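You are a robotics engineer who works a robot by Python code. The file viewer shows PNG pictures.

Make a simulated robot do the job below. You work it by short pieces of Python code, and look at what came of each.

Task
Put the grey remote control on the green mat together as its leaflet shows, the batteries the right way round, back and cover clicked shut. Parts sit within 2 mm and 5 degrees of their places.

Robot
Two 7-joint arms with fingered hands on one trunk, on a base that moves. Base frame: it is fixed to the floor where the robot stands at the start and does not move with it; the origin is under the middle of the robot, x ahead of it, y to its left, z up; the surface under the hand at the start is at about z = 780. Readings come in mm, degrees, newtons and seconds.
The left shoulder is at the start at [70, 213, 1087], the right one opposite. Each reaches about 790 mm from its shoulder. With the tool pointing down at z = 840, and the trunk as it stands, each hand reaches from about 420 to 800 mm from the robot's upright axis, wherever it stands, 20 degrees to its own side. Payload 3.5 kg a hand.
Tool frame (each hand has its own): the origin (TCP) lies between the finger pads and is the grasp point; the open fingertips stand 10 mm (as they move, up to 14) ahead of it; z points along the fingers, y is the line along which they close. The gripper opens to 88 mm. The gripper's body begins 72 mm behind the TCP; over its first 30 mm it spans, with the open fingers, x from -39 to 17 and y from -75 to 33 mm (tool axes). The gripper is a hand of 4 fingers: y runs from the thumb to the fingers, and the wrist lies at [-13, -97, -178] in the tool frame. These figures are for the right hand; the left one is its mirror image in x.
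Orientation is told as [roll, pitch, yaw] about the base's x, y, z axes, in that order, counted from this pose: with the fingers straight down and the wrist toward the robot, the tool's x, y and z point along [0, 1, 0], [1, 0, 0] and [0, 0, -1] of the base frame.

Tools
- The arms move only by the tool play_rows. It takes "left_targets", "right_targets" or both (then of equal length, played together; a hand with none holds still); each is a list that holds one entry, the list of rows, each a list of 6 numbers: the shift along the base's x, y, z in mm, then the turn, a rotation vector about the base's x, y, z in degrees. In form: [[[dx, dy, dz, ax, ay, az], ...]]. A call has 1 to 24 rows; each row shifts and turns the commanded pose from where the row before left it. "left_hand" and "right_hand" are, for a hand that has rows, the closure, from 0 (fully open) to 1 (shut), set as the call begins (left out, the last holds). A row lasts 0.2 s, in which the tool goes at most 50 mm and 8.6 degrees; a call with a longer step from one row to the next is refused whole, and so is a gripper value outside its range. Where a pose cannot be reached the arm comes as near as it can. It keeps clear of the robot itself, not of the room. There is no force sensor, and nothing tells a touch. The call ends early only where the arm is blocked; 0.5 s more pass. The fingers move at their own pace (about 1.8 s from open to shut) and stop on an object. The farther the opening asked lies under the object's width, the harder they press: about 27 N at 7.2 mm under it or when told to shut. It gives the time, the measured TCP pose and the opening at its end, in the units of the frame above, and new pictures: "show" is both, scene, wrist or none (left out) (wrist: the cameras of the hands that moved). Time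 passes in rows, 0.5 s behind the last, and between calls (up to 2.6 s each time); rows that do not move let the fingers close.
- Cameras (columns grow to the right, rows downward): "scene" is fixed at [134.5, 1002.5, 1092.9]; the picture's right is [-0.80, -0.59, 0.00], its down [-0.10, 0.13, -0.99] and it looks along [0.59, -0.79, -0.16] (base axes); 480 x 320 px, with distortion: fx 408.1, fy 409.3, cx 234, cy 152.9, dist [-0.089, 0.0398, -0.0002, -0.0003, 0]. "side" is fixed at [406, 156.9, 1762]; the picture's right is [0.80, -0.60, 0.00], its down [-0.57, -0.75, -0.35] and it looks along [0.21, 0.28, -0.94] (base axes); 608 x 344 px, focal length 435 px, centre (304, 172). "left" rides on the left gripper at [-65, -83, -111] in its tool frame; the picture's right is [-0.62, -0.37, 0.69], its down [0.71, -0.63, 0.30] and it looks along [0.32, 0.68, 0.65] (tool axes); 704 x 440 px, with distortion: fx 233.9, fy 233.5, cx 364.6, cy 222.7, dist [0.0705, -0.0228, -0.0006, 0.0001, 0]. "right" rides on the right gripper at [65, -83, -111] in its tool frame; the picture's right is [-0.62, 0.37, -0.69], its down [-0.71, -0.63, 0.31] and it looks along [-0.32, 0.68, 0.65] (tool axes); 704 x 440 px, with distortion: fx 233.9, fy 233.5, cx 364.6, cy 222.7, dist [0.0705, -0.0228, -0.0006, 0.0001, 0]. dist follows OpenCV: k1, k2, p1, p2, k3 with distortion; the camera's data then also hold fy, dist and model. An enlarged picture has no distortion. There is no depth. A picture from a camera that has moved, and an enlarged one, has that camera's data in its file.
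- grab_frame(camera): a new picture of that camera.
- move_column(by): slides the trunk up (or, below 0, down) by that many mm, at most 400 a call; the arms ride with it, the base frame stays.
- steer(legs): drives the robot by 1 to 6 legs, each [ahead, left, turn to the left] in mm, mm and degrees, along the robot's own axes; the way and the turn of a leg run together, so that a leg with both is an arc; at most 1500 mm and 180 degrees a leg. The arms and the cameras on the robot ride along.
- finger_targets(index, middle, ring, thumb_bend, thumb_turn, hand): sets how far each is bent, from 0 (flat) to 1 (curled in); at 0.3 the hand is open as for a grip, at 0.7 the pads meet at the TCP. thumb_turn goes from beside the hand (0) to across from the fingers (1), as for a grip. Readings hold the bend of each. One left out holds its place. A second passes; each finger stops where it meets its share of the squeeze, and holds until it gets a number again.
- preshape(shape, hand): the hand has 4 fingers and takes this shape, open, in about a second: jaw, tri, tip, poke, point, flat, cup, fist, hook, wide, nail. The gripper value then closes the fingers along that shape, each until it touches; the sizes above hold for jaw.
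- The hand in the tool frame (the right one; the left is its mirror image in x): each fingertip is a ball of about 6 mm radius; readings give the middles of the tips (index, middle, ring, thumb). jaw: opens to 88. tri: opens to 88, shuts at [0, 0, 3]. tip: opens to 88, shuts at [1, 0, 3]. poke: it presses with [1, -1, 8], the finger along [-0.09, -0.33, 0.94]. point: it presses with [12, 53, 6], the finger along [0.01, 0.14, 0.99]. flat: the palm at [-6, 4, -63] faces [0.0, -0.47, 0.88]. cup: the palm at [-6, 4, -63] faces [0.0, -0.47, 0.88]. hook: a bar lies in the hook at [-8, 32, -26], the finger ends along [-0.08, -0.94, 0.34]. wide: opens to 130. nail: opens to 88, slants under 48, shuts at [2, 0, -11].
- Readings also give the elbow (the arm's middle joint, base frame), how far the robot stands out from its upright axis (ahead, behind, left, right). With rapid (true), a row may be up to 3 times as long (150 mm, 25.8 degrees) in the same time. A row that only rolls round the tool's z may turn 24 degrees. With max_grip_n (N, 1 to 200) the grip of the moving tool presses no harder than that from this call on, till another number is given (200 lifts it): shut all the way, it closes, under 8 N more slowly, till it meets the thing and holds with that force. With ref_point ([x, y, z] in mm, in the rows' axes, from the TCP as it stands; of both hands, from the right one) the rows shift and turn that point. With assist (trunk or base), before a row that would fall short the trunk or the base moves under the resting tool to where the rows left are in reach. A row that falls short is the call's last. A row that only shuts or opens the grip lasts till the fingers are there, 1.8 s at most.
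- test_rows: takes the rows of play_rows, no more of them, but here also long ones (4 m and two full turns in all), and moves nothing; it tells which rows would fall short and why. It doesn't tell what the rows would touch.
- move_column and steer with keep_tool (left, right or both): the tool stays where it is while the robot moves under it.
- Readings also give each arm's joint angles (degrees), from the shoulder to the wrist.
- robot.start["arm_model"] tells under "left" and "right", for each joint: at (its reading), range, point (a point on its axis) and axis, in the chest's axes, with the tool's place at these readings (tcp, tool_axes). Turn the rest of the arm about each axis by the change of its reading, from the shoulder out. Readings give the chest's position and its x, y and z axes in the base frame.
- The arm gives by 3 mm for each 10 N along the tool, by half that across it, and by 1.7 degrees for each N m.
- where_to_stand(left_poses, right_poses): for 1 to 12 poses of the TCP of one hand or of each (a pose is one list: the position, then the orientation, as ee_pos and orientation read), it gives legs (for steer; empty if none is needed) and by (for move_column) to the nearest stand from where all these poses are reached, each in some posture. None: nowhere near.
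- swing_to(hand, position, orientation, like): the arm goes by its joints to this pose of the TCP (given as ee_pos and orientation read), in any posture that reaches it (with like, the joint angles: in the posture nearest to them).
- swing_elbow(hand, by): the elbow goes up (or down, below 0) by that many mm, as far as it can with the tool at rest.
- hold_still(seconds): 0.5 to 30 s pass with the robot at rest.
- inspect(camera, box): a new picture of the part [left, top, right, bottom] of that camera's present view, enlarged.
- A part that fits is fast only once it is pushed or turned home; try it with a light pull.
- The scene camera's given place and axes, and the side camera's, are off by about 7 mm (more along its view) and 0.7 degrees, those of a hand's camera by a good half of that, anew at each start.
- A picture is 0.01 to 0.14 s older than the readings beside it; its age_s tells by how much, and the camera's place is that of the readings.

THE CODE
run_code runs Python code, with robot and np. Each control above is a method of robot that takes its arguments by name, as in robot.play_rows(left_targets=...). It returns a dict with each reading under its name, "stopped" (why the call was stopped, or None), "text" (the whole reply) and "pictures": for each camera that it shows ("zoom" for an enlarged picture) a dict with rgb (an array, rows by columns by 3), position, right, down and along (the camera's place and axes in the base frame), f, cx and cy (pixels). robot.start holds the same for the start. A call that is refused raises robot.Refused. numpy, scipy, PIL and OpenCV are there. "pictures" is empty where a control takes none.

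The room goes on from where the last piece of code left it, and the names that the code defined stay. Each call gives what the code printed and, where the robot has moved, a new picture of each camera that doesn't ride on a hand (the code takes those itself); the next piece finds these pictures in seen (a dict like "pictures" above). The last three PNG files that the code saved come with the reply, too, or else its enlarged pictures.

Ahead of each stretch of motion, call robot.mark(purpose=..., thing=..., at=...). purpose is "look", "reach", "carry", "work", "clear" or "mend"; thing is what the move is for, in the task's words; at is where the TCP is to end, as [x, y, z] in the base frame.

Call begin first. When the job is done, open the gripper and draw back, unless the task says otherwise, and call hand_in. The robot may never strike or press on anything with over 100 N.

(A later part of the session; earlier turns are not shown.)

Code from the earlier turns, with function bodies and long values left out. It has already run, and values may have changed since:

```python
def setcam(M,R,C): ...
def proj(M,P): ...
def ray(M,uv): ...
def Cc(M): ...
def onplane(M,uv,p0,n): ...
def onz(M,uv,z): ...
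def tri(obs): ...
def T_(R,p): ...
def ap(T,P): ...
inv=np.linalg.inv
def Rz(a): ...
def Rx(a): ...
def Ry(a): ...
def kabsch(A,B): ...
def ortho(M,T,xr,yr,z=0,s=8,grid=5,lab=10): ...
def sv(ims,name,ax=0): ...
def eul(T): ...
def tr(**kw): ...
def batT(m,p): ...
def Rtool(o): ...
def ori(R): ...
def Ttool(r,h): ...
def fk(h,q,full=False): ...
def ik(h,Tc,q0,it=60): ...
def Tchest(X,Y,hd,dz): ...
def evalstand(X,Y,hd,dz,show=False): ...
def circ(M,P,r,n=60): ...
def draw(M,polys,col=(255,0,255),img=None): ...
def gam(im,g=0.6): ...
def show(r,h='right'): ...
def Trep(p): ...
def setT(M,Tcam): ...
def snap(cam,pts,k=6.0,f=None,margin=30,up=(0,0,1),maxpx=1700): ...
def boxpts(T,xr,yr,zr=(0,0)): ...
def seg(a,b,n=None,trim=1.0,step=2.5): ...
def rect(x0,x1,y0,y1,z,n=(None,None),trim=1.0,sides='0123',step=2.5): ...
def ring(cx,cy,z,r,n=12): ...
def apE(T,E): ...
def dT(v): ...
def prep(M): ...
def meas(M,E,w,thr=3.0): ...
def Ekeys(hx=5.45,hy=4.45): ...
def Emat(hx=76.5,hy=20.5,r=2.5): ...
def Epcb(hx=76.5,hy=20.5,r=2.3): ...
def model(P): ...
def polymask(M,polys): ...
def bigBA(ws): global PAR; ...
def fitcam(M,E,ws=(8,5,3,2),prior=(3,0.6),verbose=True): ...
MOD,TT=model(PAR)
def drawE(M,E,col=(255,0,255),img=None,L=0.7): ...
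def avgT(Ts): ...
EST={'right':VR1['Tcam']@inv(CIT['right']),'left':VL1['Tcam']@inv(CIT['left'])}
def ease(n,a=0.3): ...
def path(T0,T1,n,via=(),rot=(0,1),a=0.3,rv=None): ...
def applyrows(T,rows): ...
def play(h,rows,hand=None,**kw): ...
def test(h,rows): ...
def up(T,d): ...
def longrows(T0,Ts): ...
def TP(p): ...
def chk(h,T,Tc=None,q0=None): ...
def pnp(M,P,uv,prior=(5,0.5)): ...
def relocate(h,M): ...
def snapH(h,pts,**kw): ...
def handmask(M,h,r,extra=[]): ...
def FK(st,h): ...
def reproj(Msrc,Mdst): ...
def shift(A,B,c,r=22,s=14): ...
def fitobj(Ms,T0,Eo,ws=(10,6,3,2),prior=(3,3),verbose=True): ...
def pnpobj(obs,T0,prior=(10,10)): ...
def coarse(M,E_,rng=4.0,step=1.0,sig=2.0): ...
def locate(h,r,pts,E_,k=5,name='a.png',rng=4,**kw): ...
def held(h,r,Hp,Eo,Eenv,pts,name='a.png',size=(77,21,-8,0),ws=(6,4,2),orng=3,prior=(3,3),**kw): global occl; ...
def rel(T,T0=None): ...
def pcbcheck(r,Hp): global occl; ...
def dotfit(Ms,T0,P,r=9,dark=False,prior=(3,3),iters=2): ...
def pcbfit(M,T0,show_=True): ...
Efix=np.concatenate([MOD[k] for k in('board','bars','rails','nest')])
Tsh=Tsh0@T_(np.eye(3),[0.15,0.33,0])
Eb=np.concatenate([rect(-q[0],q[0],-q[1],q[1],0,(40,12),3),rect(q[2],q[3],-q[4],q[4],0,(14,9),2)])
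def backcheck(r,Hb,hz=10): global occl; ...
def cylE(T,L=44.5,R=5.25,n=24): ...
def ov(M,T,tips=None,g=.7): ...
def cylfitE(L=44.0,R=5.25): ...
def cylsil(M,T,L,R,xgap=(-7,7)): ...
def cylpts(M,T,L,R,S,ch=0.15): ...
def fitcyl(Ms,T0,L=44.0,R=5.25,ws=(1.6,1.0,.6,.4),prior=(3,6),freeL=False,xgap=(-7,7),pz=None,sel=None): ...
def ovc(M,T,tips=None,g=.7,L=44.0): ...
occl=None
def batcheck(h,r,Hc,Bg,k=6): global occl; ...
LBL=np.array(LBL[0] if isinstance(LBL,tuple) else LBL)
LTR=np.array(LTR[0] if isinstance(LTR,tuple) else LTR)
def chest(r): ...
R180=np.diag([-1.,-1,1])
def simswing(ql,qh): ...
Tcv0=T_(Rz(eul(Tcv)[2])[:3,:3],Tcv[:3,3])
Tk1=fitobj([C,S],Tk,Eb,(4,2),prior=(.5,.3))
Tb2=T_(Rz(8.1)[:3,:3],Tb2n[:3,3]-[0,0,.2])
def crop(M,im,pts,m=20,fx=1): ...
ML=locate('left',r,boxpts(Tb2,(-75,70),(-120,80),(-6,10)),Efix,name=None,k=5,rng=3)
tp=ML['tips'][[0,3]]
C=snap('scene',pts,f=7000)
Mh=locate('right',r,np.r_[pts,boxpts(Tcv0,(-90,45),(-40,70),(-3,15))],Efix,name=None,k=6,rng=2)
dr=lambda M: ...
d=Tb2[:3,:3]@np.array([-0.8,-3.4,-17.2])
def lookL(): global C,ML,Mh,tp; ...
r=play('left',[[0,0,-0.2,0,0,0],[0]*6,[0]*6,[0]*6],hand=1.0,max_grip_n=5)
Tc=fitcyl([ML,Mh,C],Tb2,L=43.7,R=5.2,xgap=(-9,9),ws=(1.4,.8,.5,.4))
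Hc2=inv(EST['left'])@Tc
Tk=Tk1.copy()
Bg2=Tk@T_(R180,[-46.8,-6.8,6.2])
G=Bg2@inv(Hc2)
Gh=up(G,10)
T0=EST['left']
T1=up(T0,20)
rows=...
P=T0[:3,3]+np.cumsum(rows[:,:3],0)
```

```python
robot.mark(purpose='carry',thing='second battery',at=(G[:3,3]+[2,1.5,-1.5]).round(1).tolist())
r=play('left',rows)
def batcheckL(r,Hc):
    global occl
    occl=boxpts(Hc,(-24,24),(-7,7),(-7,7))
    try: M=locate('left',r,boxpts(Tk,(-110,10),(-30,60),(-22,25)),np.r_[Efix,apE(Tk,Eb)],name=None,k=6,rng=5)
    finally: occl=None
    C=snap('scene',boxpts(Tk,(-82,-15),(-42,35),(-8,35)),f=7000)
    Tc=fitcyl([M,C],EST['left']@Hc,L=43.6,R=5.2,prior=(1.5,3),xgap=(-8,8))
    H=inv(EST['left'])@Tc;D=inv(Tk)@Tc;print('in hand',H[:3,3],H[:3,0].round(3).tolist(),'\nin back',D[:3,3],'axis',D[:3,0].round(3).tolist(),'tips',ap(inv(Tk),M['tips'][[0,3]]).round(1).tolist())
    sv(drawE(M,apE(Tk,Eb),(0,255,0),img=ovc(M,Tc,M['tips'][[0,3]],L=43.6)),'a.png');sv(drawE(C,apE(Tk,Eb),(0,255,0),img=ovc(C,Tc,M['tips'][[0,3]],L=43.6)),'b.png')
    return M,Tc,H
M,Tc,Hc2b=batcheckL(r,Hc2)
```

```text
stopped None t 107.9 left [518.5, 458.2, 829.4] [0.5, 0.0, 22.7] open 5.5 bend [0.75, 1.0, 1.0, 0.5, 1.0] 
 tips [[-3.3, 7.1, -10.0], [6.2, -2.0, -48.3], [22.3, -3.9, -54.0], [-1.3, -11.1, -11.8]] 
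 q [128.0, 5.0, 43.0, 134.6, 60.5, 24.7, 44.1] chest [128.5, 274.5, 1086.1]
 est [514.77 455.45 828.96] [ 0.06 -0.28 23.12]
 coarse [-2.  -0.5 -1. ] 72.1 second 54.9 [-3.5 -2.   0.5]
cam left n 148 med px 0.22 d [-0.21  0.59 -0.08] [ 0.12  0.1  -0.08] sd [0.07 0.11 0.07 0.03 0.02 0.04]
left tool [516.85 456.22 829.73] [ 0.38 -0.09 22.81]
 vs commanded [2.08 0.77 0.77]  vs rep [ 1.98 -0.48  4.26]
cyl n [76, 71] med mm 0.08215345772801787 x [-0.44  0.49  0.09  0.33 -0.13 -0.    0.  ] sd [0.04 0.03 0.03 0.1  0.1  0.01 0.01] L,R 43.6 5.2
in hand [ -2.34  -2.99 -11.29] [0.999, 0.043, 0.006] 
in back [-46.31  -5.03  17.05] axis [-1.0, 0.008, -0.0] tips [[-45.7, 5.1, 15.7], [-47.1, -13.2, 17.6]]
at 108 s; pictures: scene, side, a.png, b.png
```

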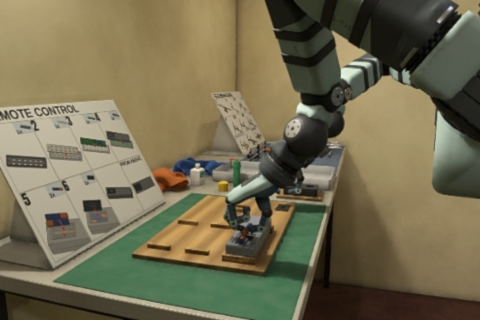

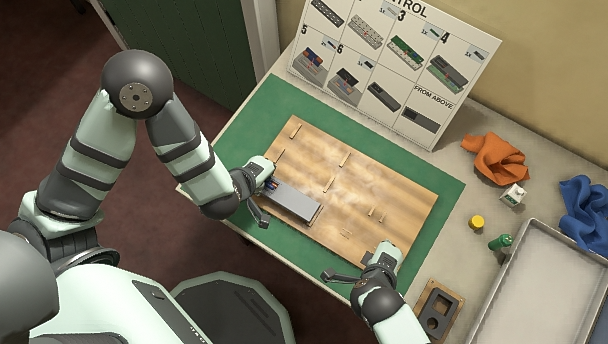

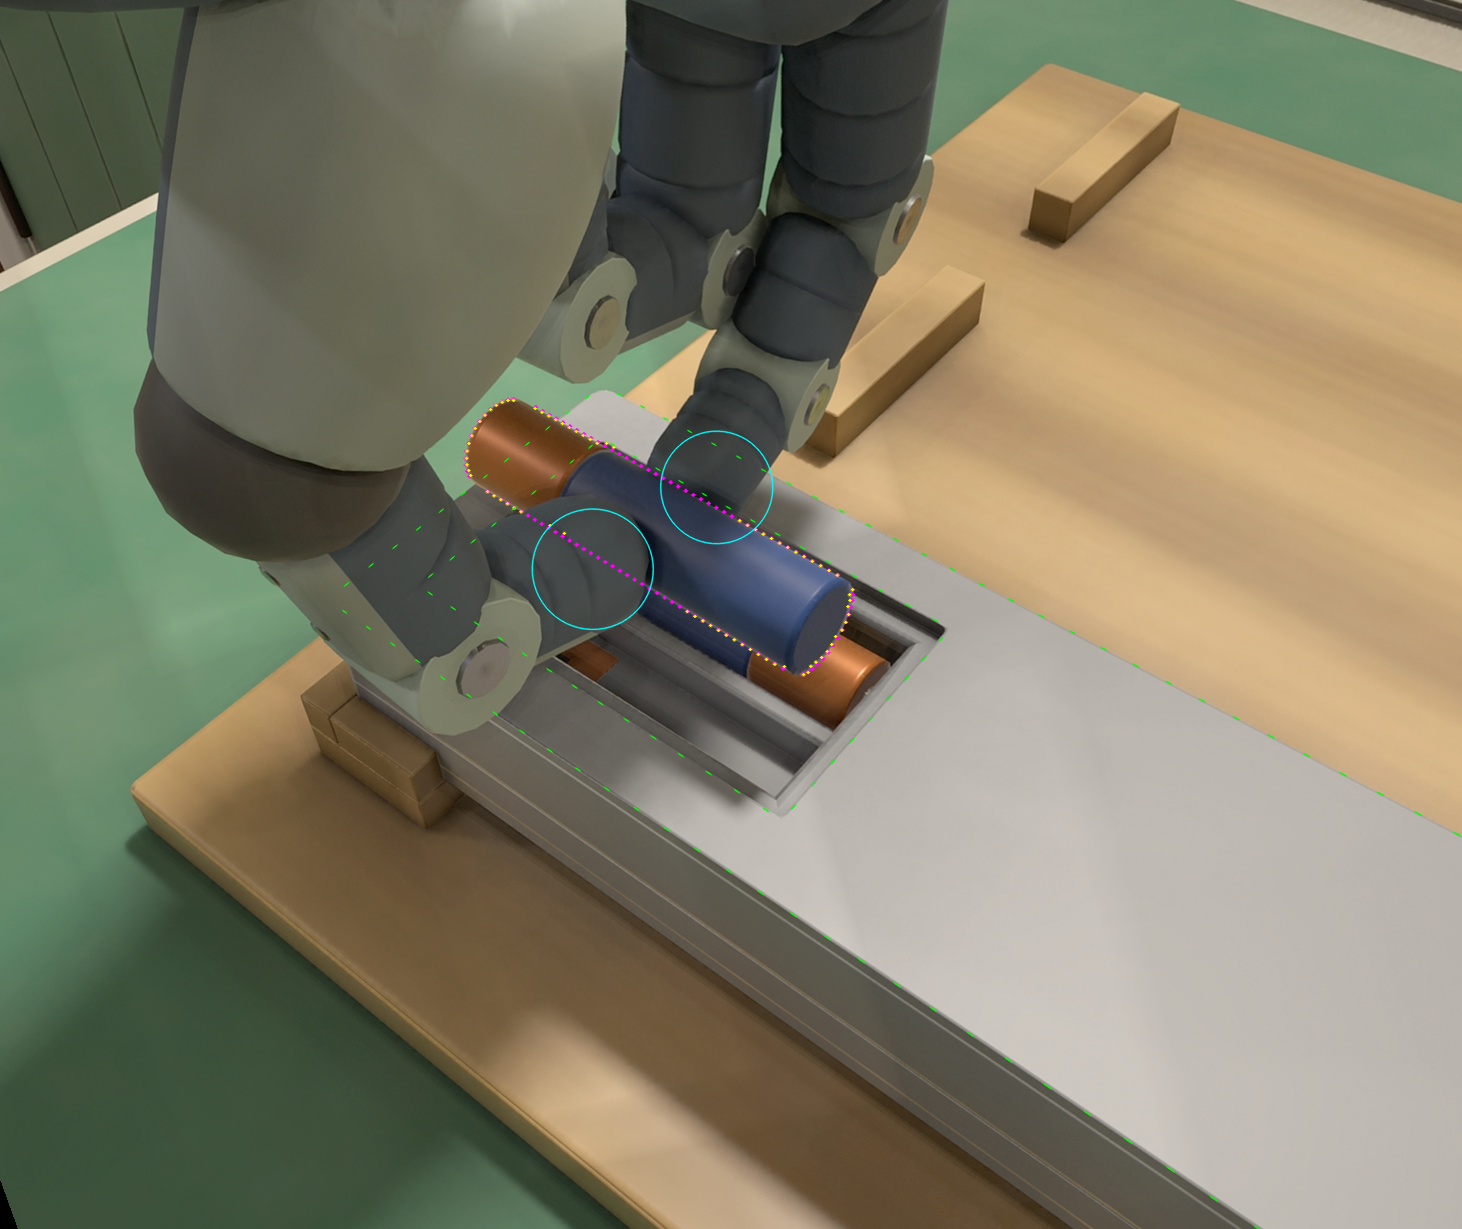

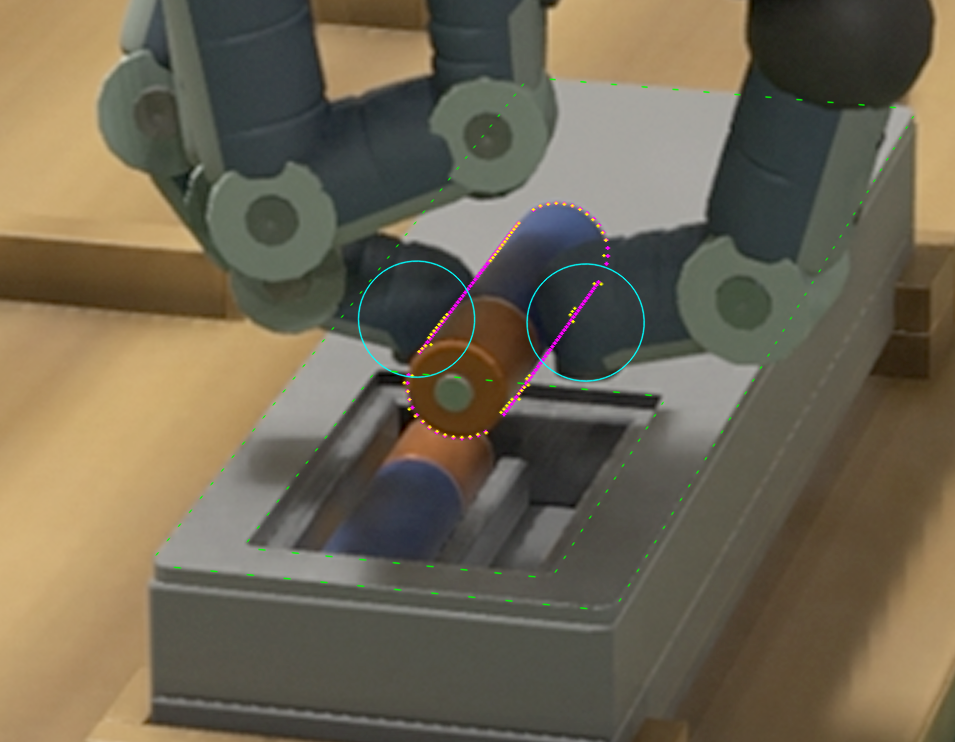

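```python
Bg2=Tk@T_(R180,[-46.8,-6.9,5.9])
d=Bg2[:3,3]-Tc[:3,3];print(d)
G=EST['left'].copy();G[:3,3]+=d;G[:3,:3]=Rz(0.4)[:3,:3]@G[:3,:3]
r=play('left',path(EST['left'],G,4))
M,Tc,Hc2b=batcheckL(r,Hc2b)
```

```text
[ -1.91  -0.18 -11.15]
stopped None t 109.1 left [517.0, 457.6, 817.7] [0.7, 0.0, 23.2] open 5.5 bend [0.75, 1.0, 1.0, 0.5, 1.0] 
 tips [[-3.3, 7.1, -10.0], [6.2, -2.0, -48.3], [22.3, -3.9, -54.0], [-1.3, -11.1, -11.8]] 
 q [126.0, 3.6, 42.1, 134.1, 60.8, 26.1, 45.8] chest [128.6, 274.5, 1086.1]
 est [514.94 456.04 818.57] [ 0.38 -0.09 23.21]
 coarse [ 0.   0.5 -0.5] 73.0 second 54.8 [-1.5 -1.   1. ]
cam left n 146 med px 0.17 d [ 0.23  0.63 -0.68] [ 0.06  0.01 -0.09] sd [0.06 0.08 0.06 0.02 0.02 0.03]
left tool [515.32 456.06 818.37] [ 0.48  0.   23.33]
 vs commanded [ 0.38  0.03 -0.21]  vs rep [ 3.15 -1.17  5.41]
cyl n [73, 65] med mm 0.11266062578134586 x [ 0.09 -0.22  0.05 -0.7  -0.13 -0.    0.15] sd [0.04 0.03 0.04 0.14 0.12 0.01 0.02] L,R 43.6 5.35
in hand [ -2.25  -2.76 -11.33] [0.999, 0.045, -0.007] 
in back [-46.74  -6.27   5.74] axis [-1.0, 0.001, 0.014] tips [[-46.1, 3.6, 4.4], [-47.3, -14.6, 6.2]]
at 109 s; pictures: scene, side, a.png, b.png
```

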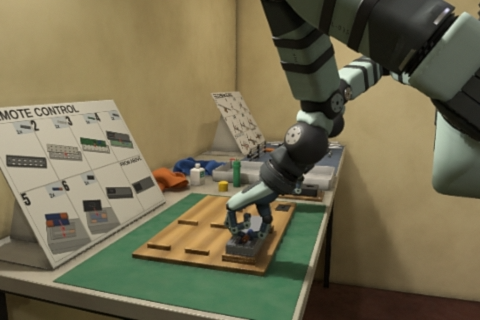

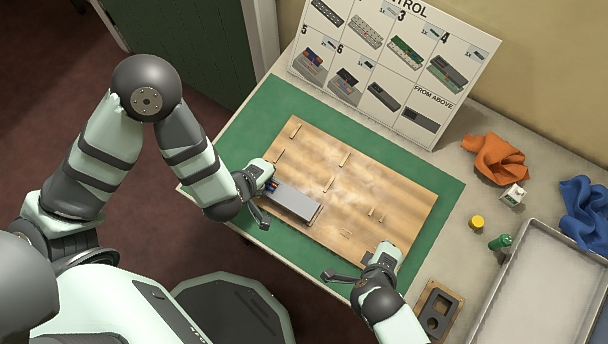

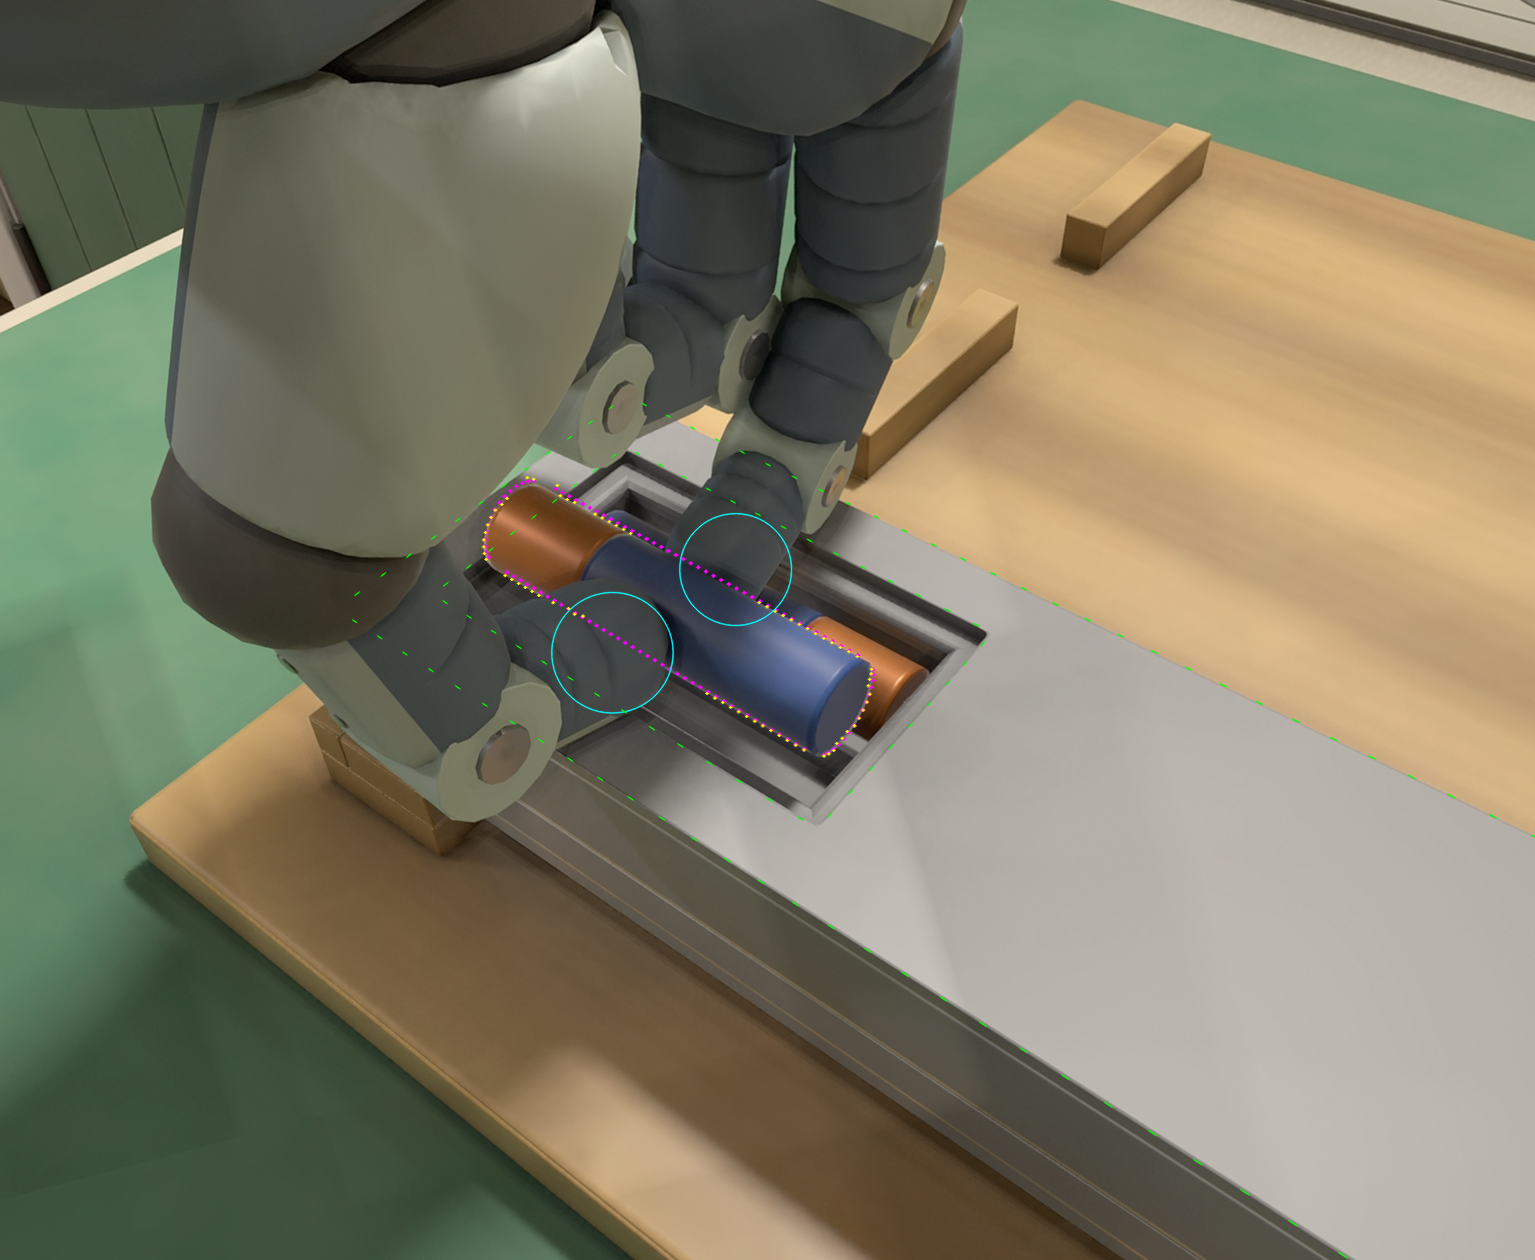

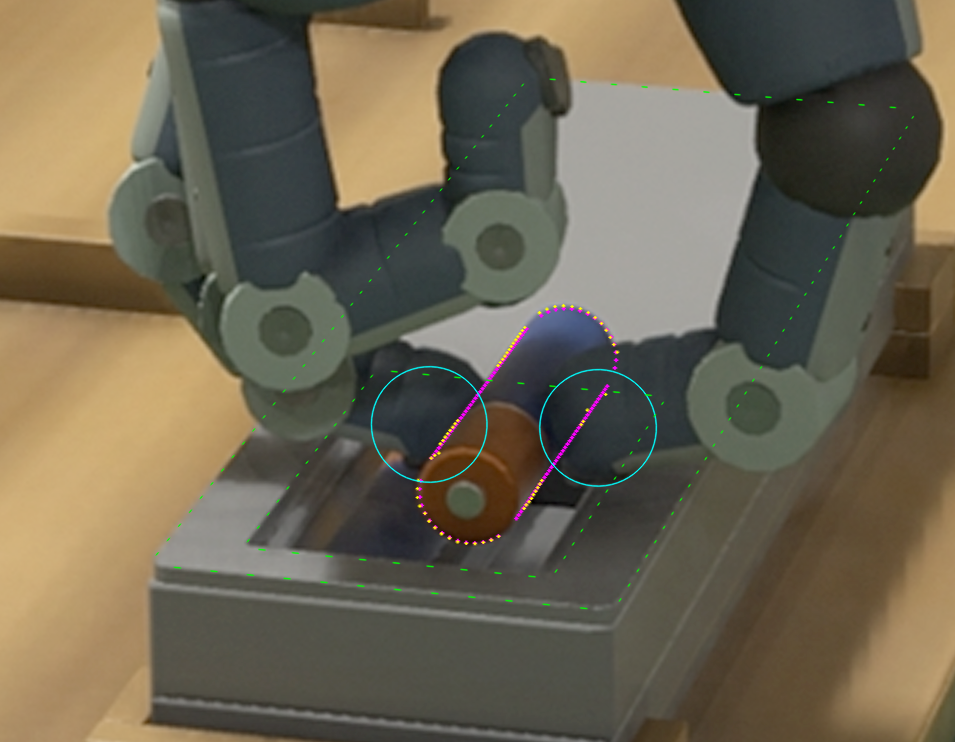

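```python
r=play('left',[[0]*6,[0]*6],hand=0.80)
M=locate('left',r,boxpts(Tk,(-110,10),(-30,60),(-22,25)),np.r_[Efix,apE(Tk,Eb)],name=None,k=6,rng=3)
C=snap('scene',boxpts(Tk,(-82,-15),(-42,35),(-8,35)),f=7000)
Ts2=Tk@T_(R180,[-46.9,-6.9,-7.45])
sv(drawE(M,apE(Tk,Eb),(0,255,0),img=ovc(M,Ts2,M['tips'][[0,3]],L=43.7)),'a.png');sv(drawE(C,apE(Tk,Eb),(0,255,0),img=ovc(C,Ts2,M['tips'][[0,3]],L=43.7)),'b.png')
```

```text
stopped None t 110.7 left [516.8, 457.5, 817.8] [0.7, 0.0, 23.2] open 18.0 bend [0.71, 0.93, 0.96, 0.5, 1.0] 
 tips [[-1.6, 14.7, -10.1], [6.4, -2.8, -40.6], [20.9, -5.2, -47.3], [-2.4, -15.8, -11.9]] 
 q [126.0, 3.6, 42.1, 134.1, 60.8, 26.1, 45.8] chest [128.5, 274.5, 1086.1]
 est [515.32 456.06 818.37] [ 0.48  0.   23.33]
 coarse [ 0.5  1.  -0.5] 64.3 second 48.6 [ 0.  -0.5  1. ]
cam left n 136 med px 0.13 d [ 0.17  0.71 -0.48] [ 0.03 -0.01 -0.02] sd [0.06 0.08 0.06 0.02 0.02 0.03]
left tool [515.08 455.75 818.41] [ 0.55  0.03 23.29]
 vs commanded [-0.25 -0.31  0.04]  vs rep [ 3.15 -1.46  5.2 ]
at 111 s; pictures: scene, side, a.png, b.png
```

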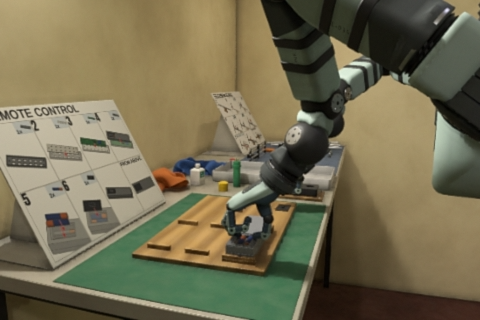

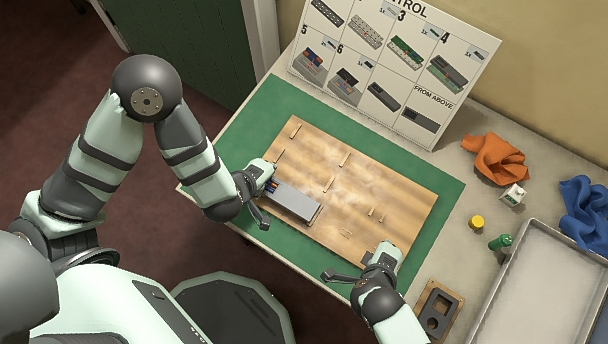

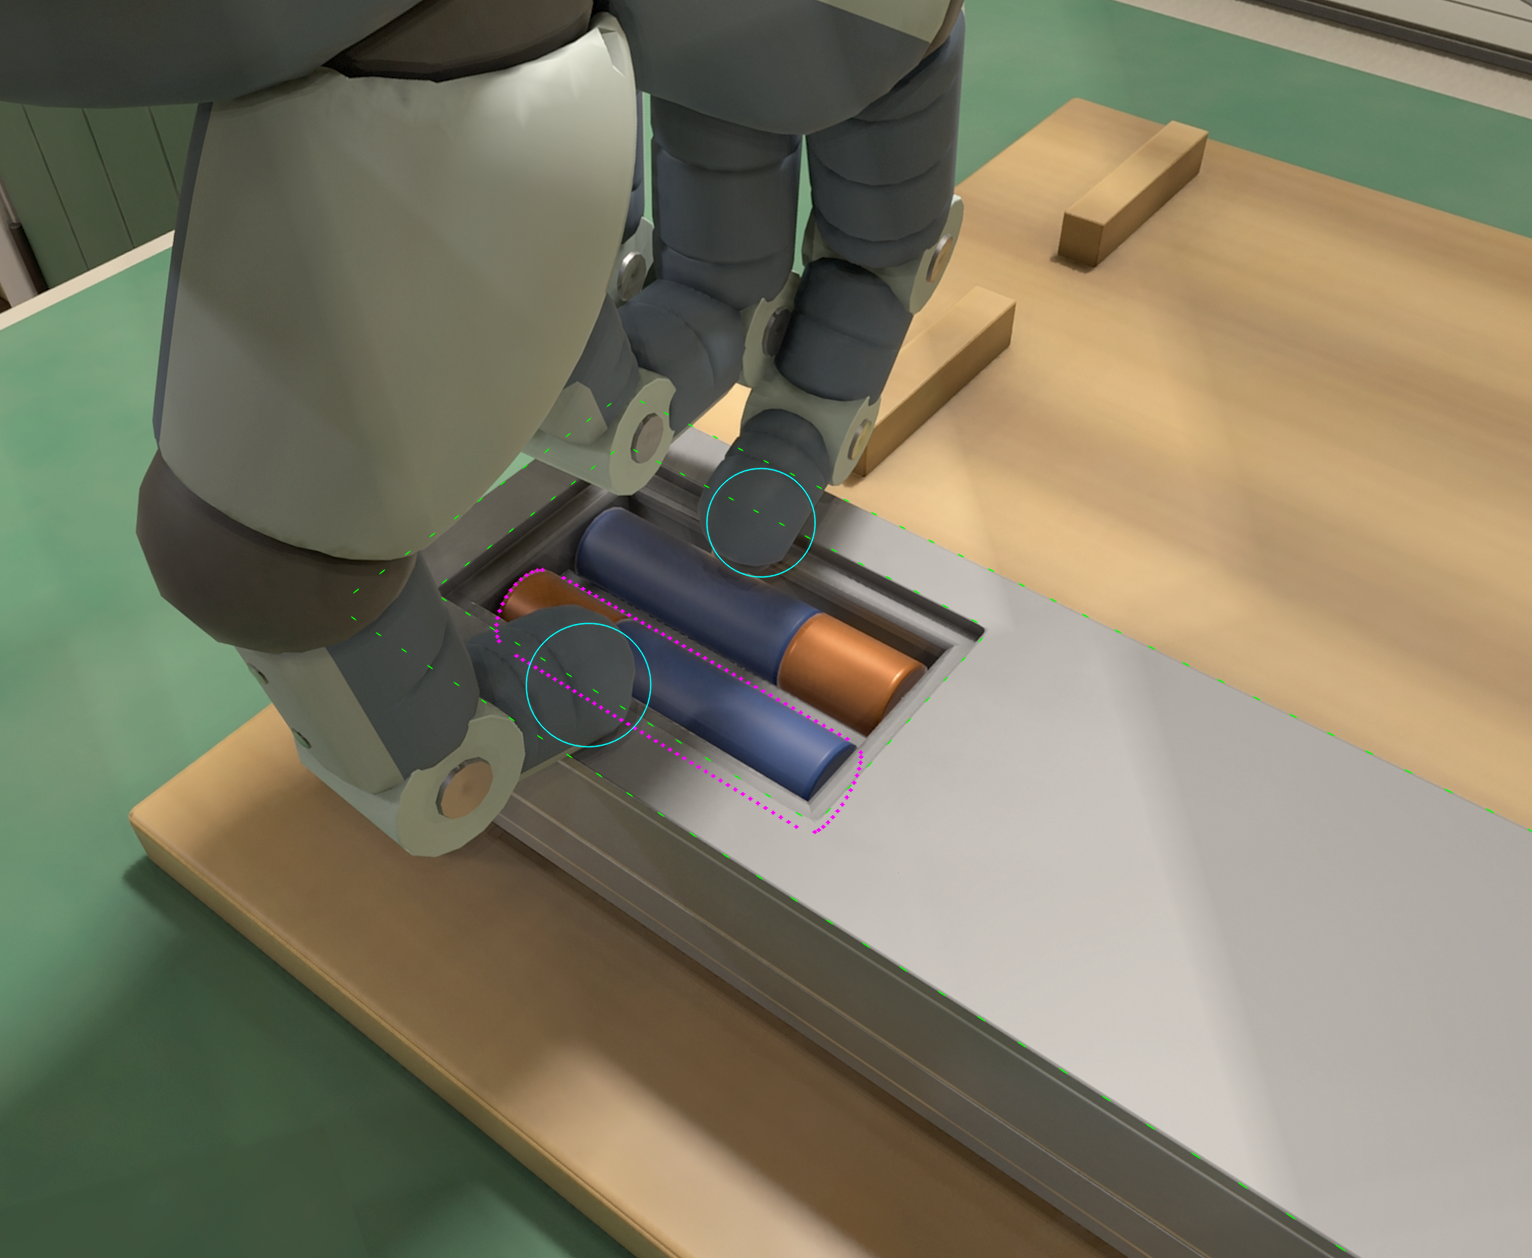

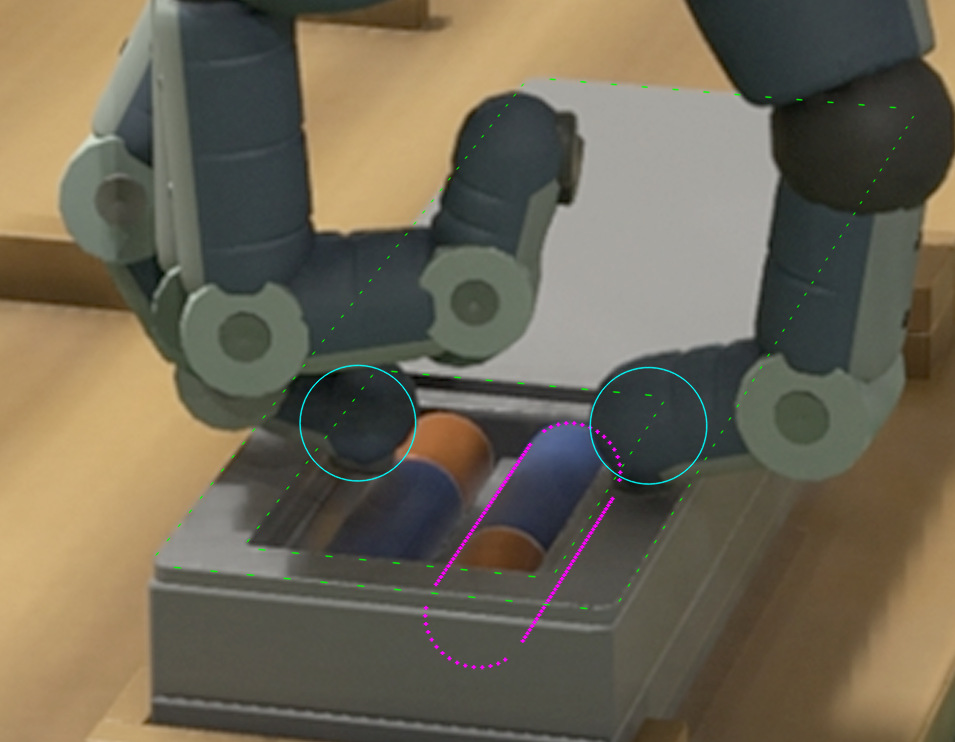

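```python
T0=EST['left'];Gl=TP([520,745,950,0,0,30])
T1=up(T0,9)
rows=np.r_[np.array([[0,0,9,0,0,0.]]),path(T1,Gl,11,via=[T1[:3,3]+[0,5,80],Gl[:3,3]+[0,-90,-5]],rot=(.2,1),a=.22)]
print(rows.round(1).tolist())
t=robot.test_rows(left_targets=[rows.round(3).tolist()])['text'];print(t)
if t.startswith('every row'):
    robot.mark(purpose='clear',thing='second battery',at=Gl[:3,3].round(1).tolist())
    r=play('left',rows,hand=0.0)
    C=snap('scene',boxpts(Tk,(-92,92),(-35,35),(-10,10)),f=6500);S=snap('side',boxpts(Tk,(-92,92),(-35,35),(-10,5)),f=4500)
    Tk1=fitobj([C,S],Tk,Eb,(4,2),prior=(.5,.3));rel(Tk1)
    sv(gam(ortho(S,Tk1,(-85,-10),(-28,28),z=-2.2,s=14),.7),'a.png');sv(gam(C['rgb'],.7),'b.png')
```

```text
[[0.0, 0.0, 9.0, 0.0, 0.0, 0.0], [0.0, 1.2, 8.1, -0.0, -0.0, 0.0], [0.2, 8.8, 19.6, -0.0, -0.0, 0.0], [0.5, 20.2, 21.1, -0.0, -0.0, 0.3], [0.6, 28.6, 18.3, -0.1, -0.0, 0.9], [0.8, 34.9, 15.6, -0.1, -0.0, 0.9], [0.8, 38.9, 12.9, -0.1, -0.0, 0.9], [0.8, 40.8, 10.4, -0.1, -0.0, 0.9], [0.6, 40.5, 7.9, -0.1, -0.0, 0.9], [0.5, 37.9, 5.4, -0.1, -0.0, 0.9], [0.2, 27.9, 2.7, -0.1, -0.0, 0.7], [0.0, 9.6, 0.6, -0.0, -0.0, 0.3]]
every row is in reach
left fingertips at the last pose, as now bent (base frame): [[535.0, 753.0, 959.0], [515.0, 752.0, 989.0], [506.0, 763.0, 996.0], [509.0, 738.0, 961.0]]
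stopped None t 114.3 left [521.9, 747.0, 949.7] [-0.3, -0.1, 29.8] open 83.0 bend [0.3, 0.93, 0.95, 0.34, 0.98] 
 tips [[0.5, 49.8, 2.0], [6.4, -2.8, -40.6], [20.9, -5.3, -46.6], [-0.7, -49.6, 0.8]] 
 q [163.4, 69.8, 26.4, 117.4, 68.6, 10.6, -31.0] chest [127.9, 276.4, 1084.3]
 est [520. 745. 950.] [ 0.  0. 30.]
obj n 290 med 0.21 d [-0.02  0.    0.08 -0.05 -0.09 -0.02] sd [0.03 0.02 0.02 0.06 0.02 0.01]
rel [-0.5  -0.64 20.99] [ 0.09 -0.02  0.04]
at 114 s; pictures: scene, side, a.png, b.png
```

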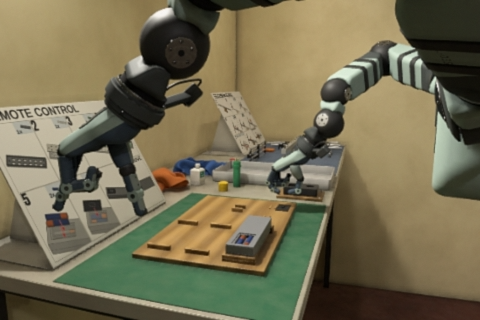

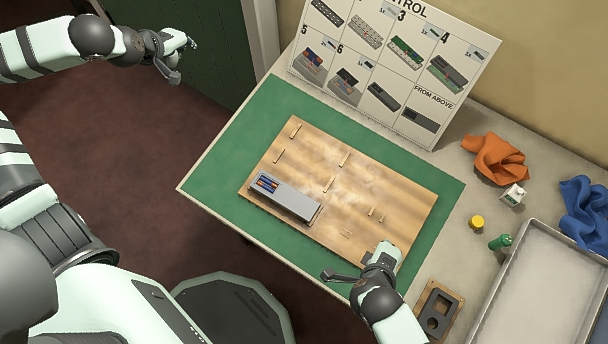

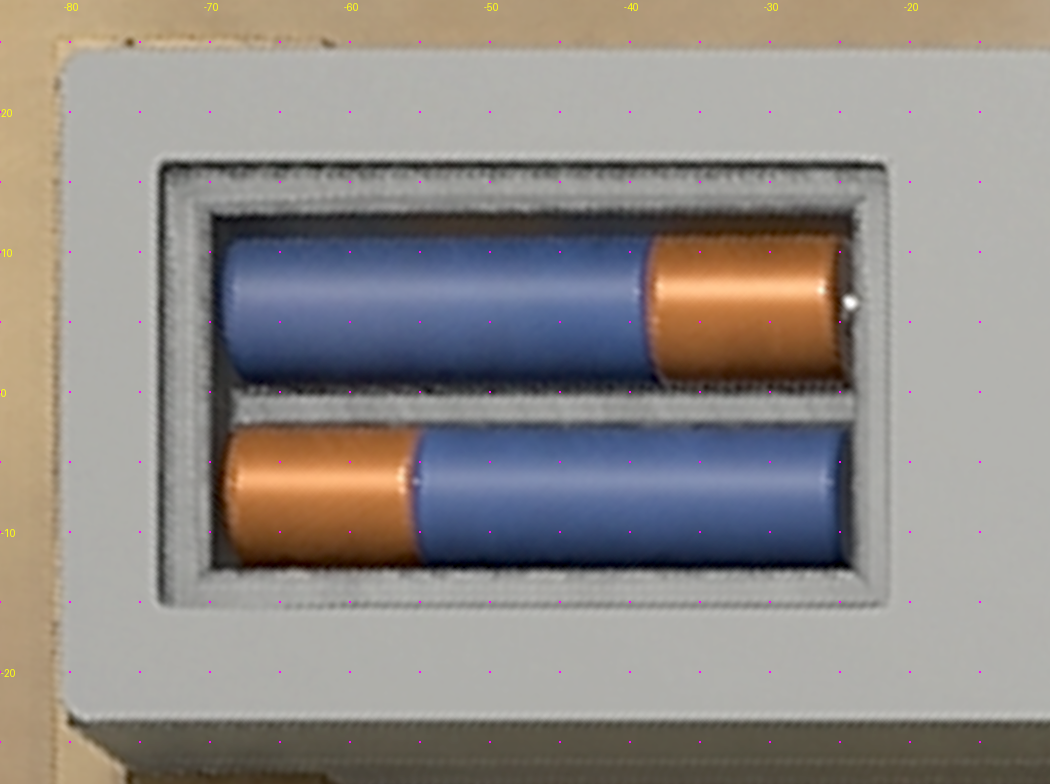

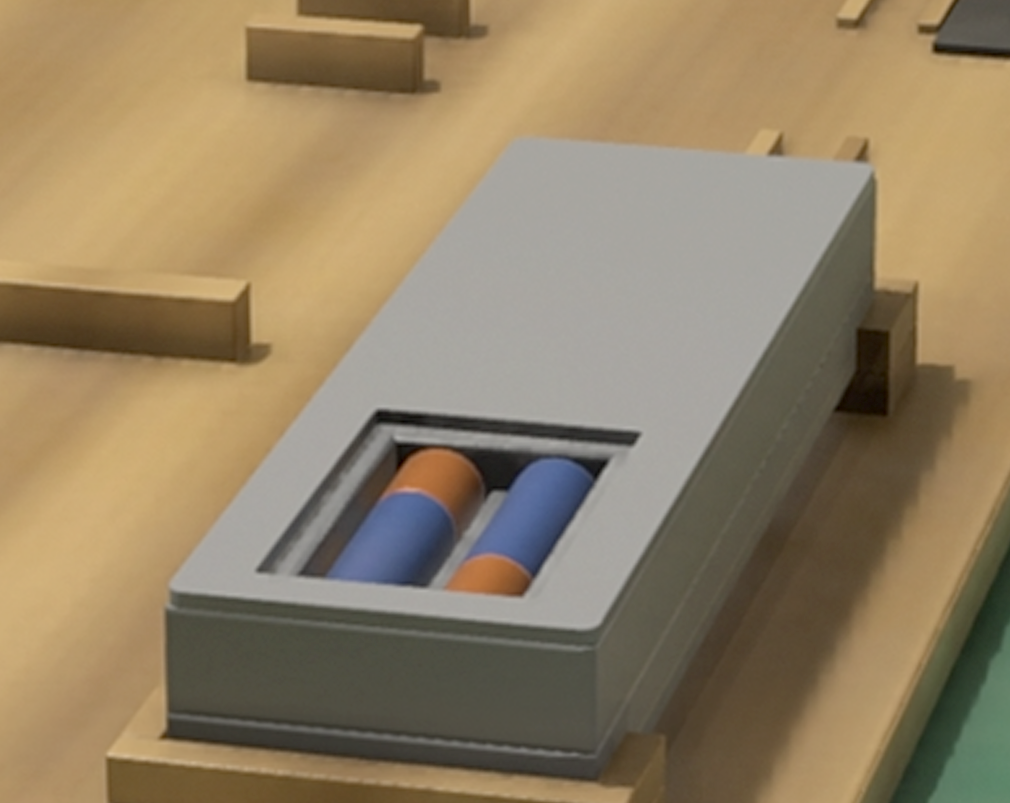

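```python
Tk=Tk1.copy()
ex=Tsh[:3,0];v=LTR-LBL;W_=v@ex;ey=v-W_*ex;H_=np.linalg.norm(ey);ey/=H_
Tlf=T_(np.array([ex,ey,np.cross(ex,ey)]).T,LBL)
S=snap('side',boxpts(Tlf,(0,W_),(0,H_*.47)),f=3600,k=6)
o=ortho(S,Tlf,(0,W_),(0,H_*.47),z=0,s=4,grid=1000,lab=1000);sv(gam(o,.8),'a.png')
print(MOD['cover'])
Mh=locate('right',r,boxpts(Tcv0,(-110,45),(-40,110),(-3,15)),Efix,name=None,k=6,rng=3)
C=snap('scene',boxpts(Tcv0,(-35,35),(-45,45),(-3,45)),f=9000);S=snap('side',boxpts(Tcv0,(-35,35),(-25,25),(-3,8)),f=5000)
sv([gam(C['rgb'],.6),gam(S['rgb'],.6)],'b.png',1)
Mz=snap('right',boxpts(Tcv0,(-28,28),(-18,18),(-3,6)),k=6,f=3000);setT(Mz,Mh['Tcam']);sv(gam(Mz['rgb'],.6),'c.png')
```

```text
[[579.58 192.88 795.3    0.34  -0.94   0.01]
 [580.85 189.37 795.35   0.34  -0.94   0.01]
 [582.11 185.86 795.4    0.34  -0.94   0.01]
 [583.38 182.36 795.46   0.34  -0.94   0.01]
 [584.64 178.85 795.51   0.34  -0.94   0.01]
 [585.91 175.34 795.56   0.34  -0.94   0.01]
 [587.17 171.83 795.61   0.34  -0.94   0.01]
 [588.44 168.32 795.66   0.34  -0.94   0.01]
 [589.7  164.81 795.71   0.34  -0.94   0.01]
 [590.97 161.3  795.77   0.34  -0.94   0.01]
 [592.23 157.8  795.82   0.34  -0.94   0.01]
 [593.5  154.29 795.87   0.34  -0.94   0.01]
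 [594.76 150.78 795.92   0.34  -0.94   0.01]
 [596.03 147.27 795.97   0.34  -0.94   0.01]
 [597.95 146.37 795.99   0.94   0.34  -0.  ]
 [601.22 147.55 795.99   0.94   0.34  -0.  ]
 [604.49 148.73 795.99   0.94   0.34  -0.  ]
 [607.76 149.9  795.98   0.94   0.34  -0.  ]
 [611.03 151.08 795.98   0.94   0.34  -0.  ]
 [614.3  152.26 795.98   0.94   0.34  -0.  ]
 [617.57 153.44 795.97   0.94   0.34  -0.  ]
 [620.84 154.62 795.97   0.94   0.34  -0.  ]
 [624.11 155.8  795.97   0.94   0.34  -0.  ]
 [625.01 157.72 795.94  -0.34   0.94  -0.01]
 [623.75 161.23 795.89  -0.34   0.94  -0.01]
 [622.48 164.74 795.84  -0.34   0.94  -0.01]
 [621.22 168.25 795.79  -0.34   0.94  -0.01]
 [619.95 171.75 795.74  -0.34   0.94  -0.01]
 [618.69 175.26 795.68  -0.34   0.94  -0.01]
 [617.42 178.77 795.63  -0.34   0.94  -0.01]
 [616.16 182.28 795.58  -0.34   0.94  -0.01]
 [614.89 185.79 795.53  -0.34   0.94  -0.01]
 [613.63 189.3  795.48  -0.34   0.94  -0.01]
 [612.36 192.81 795.43  -0.34   0.94  -0.01]
 [611.1  196.31 795.37  -0.34   0.94  -0.01]
 [609.83 199.82 795.32  -0.34   0.94  -0.01]
 [608.57 203.33 795.27  -0.34   0.94  -0.01]
 [606.65 204.23 795.25  -0.94  -0.34   0.  ]
 [603.38 203.06 795.25  -0.94  -0.34   0.  ]
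 [600.11 201.88 795.26  -0.94  -0.34   0.  ]
 [596.84 200.7  795.26  -0.94  -0.34   0.  ]
 [593.57 199.52 795.26  -0.94  -0.34   0.  ]
 [590.3  198.34 795.27  -0.94  -0.34   0.  ]
 [587.03 197.16 795.27  -0.94  -0.34   0.  ]
 [583.75 195.98 795.27  -0.94  -0.34   0.  ]
 [580.48 194.8  795.28  -0.94  -0.34   0.  ]]
 coarse [ 0.  -1.   0.5] 68.4 second 55.2 [ 1.5 -1.  -1. ]
cam right n 138 med px 0.33 d [0.35 0.13 0.68] [-0.12 -0.22 -0.07] sd [0.24 0.18 0.06 0.05 0.07 0.03]
right tool [603.26 173.45 823.21] [ 0.15 -0.04 19.78]
 vs commanded [-0.12  1.09 -0.24]  vs rep [-0.99 -1.97  0.95]
at 114 s; pictures: a.png, b.png, c.png
```

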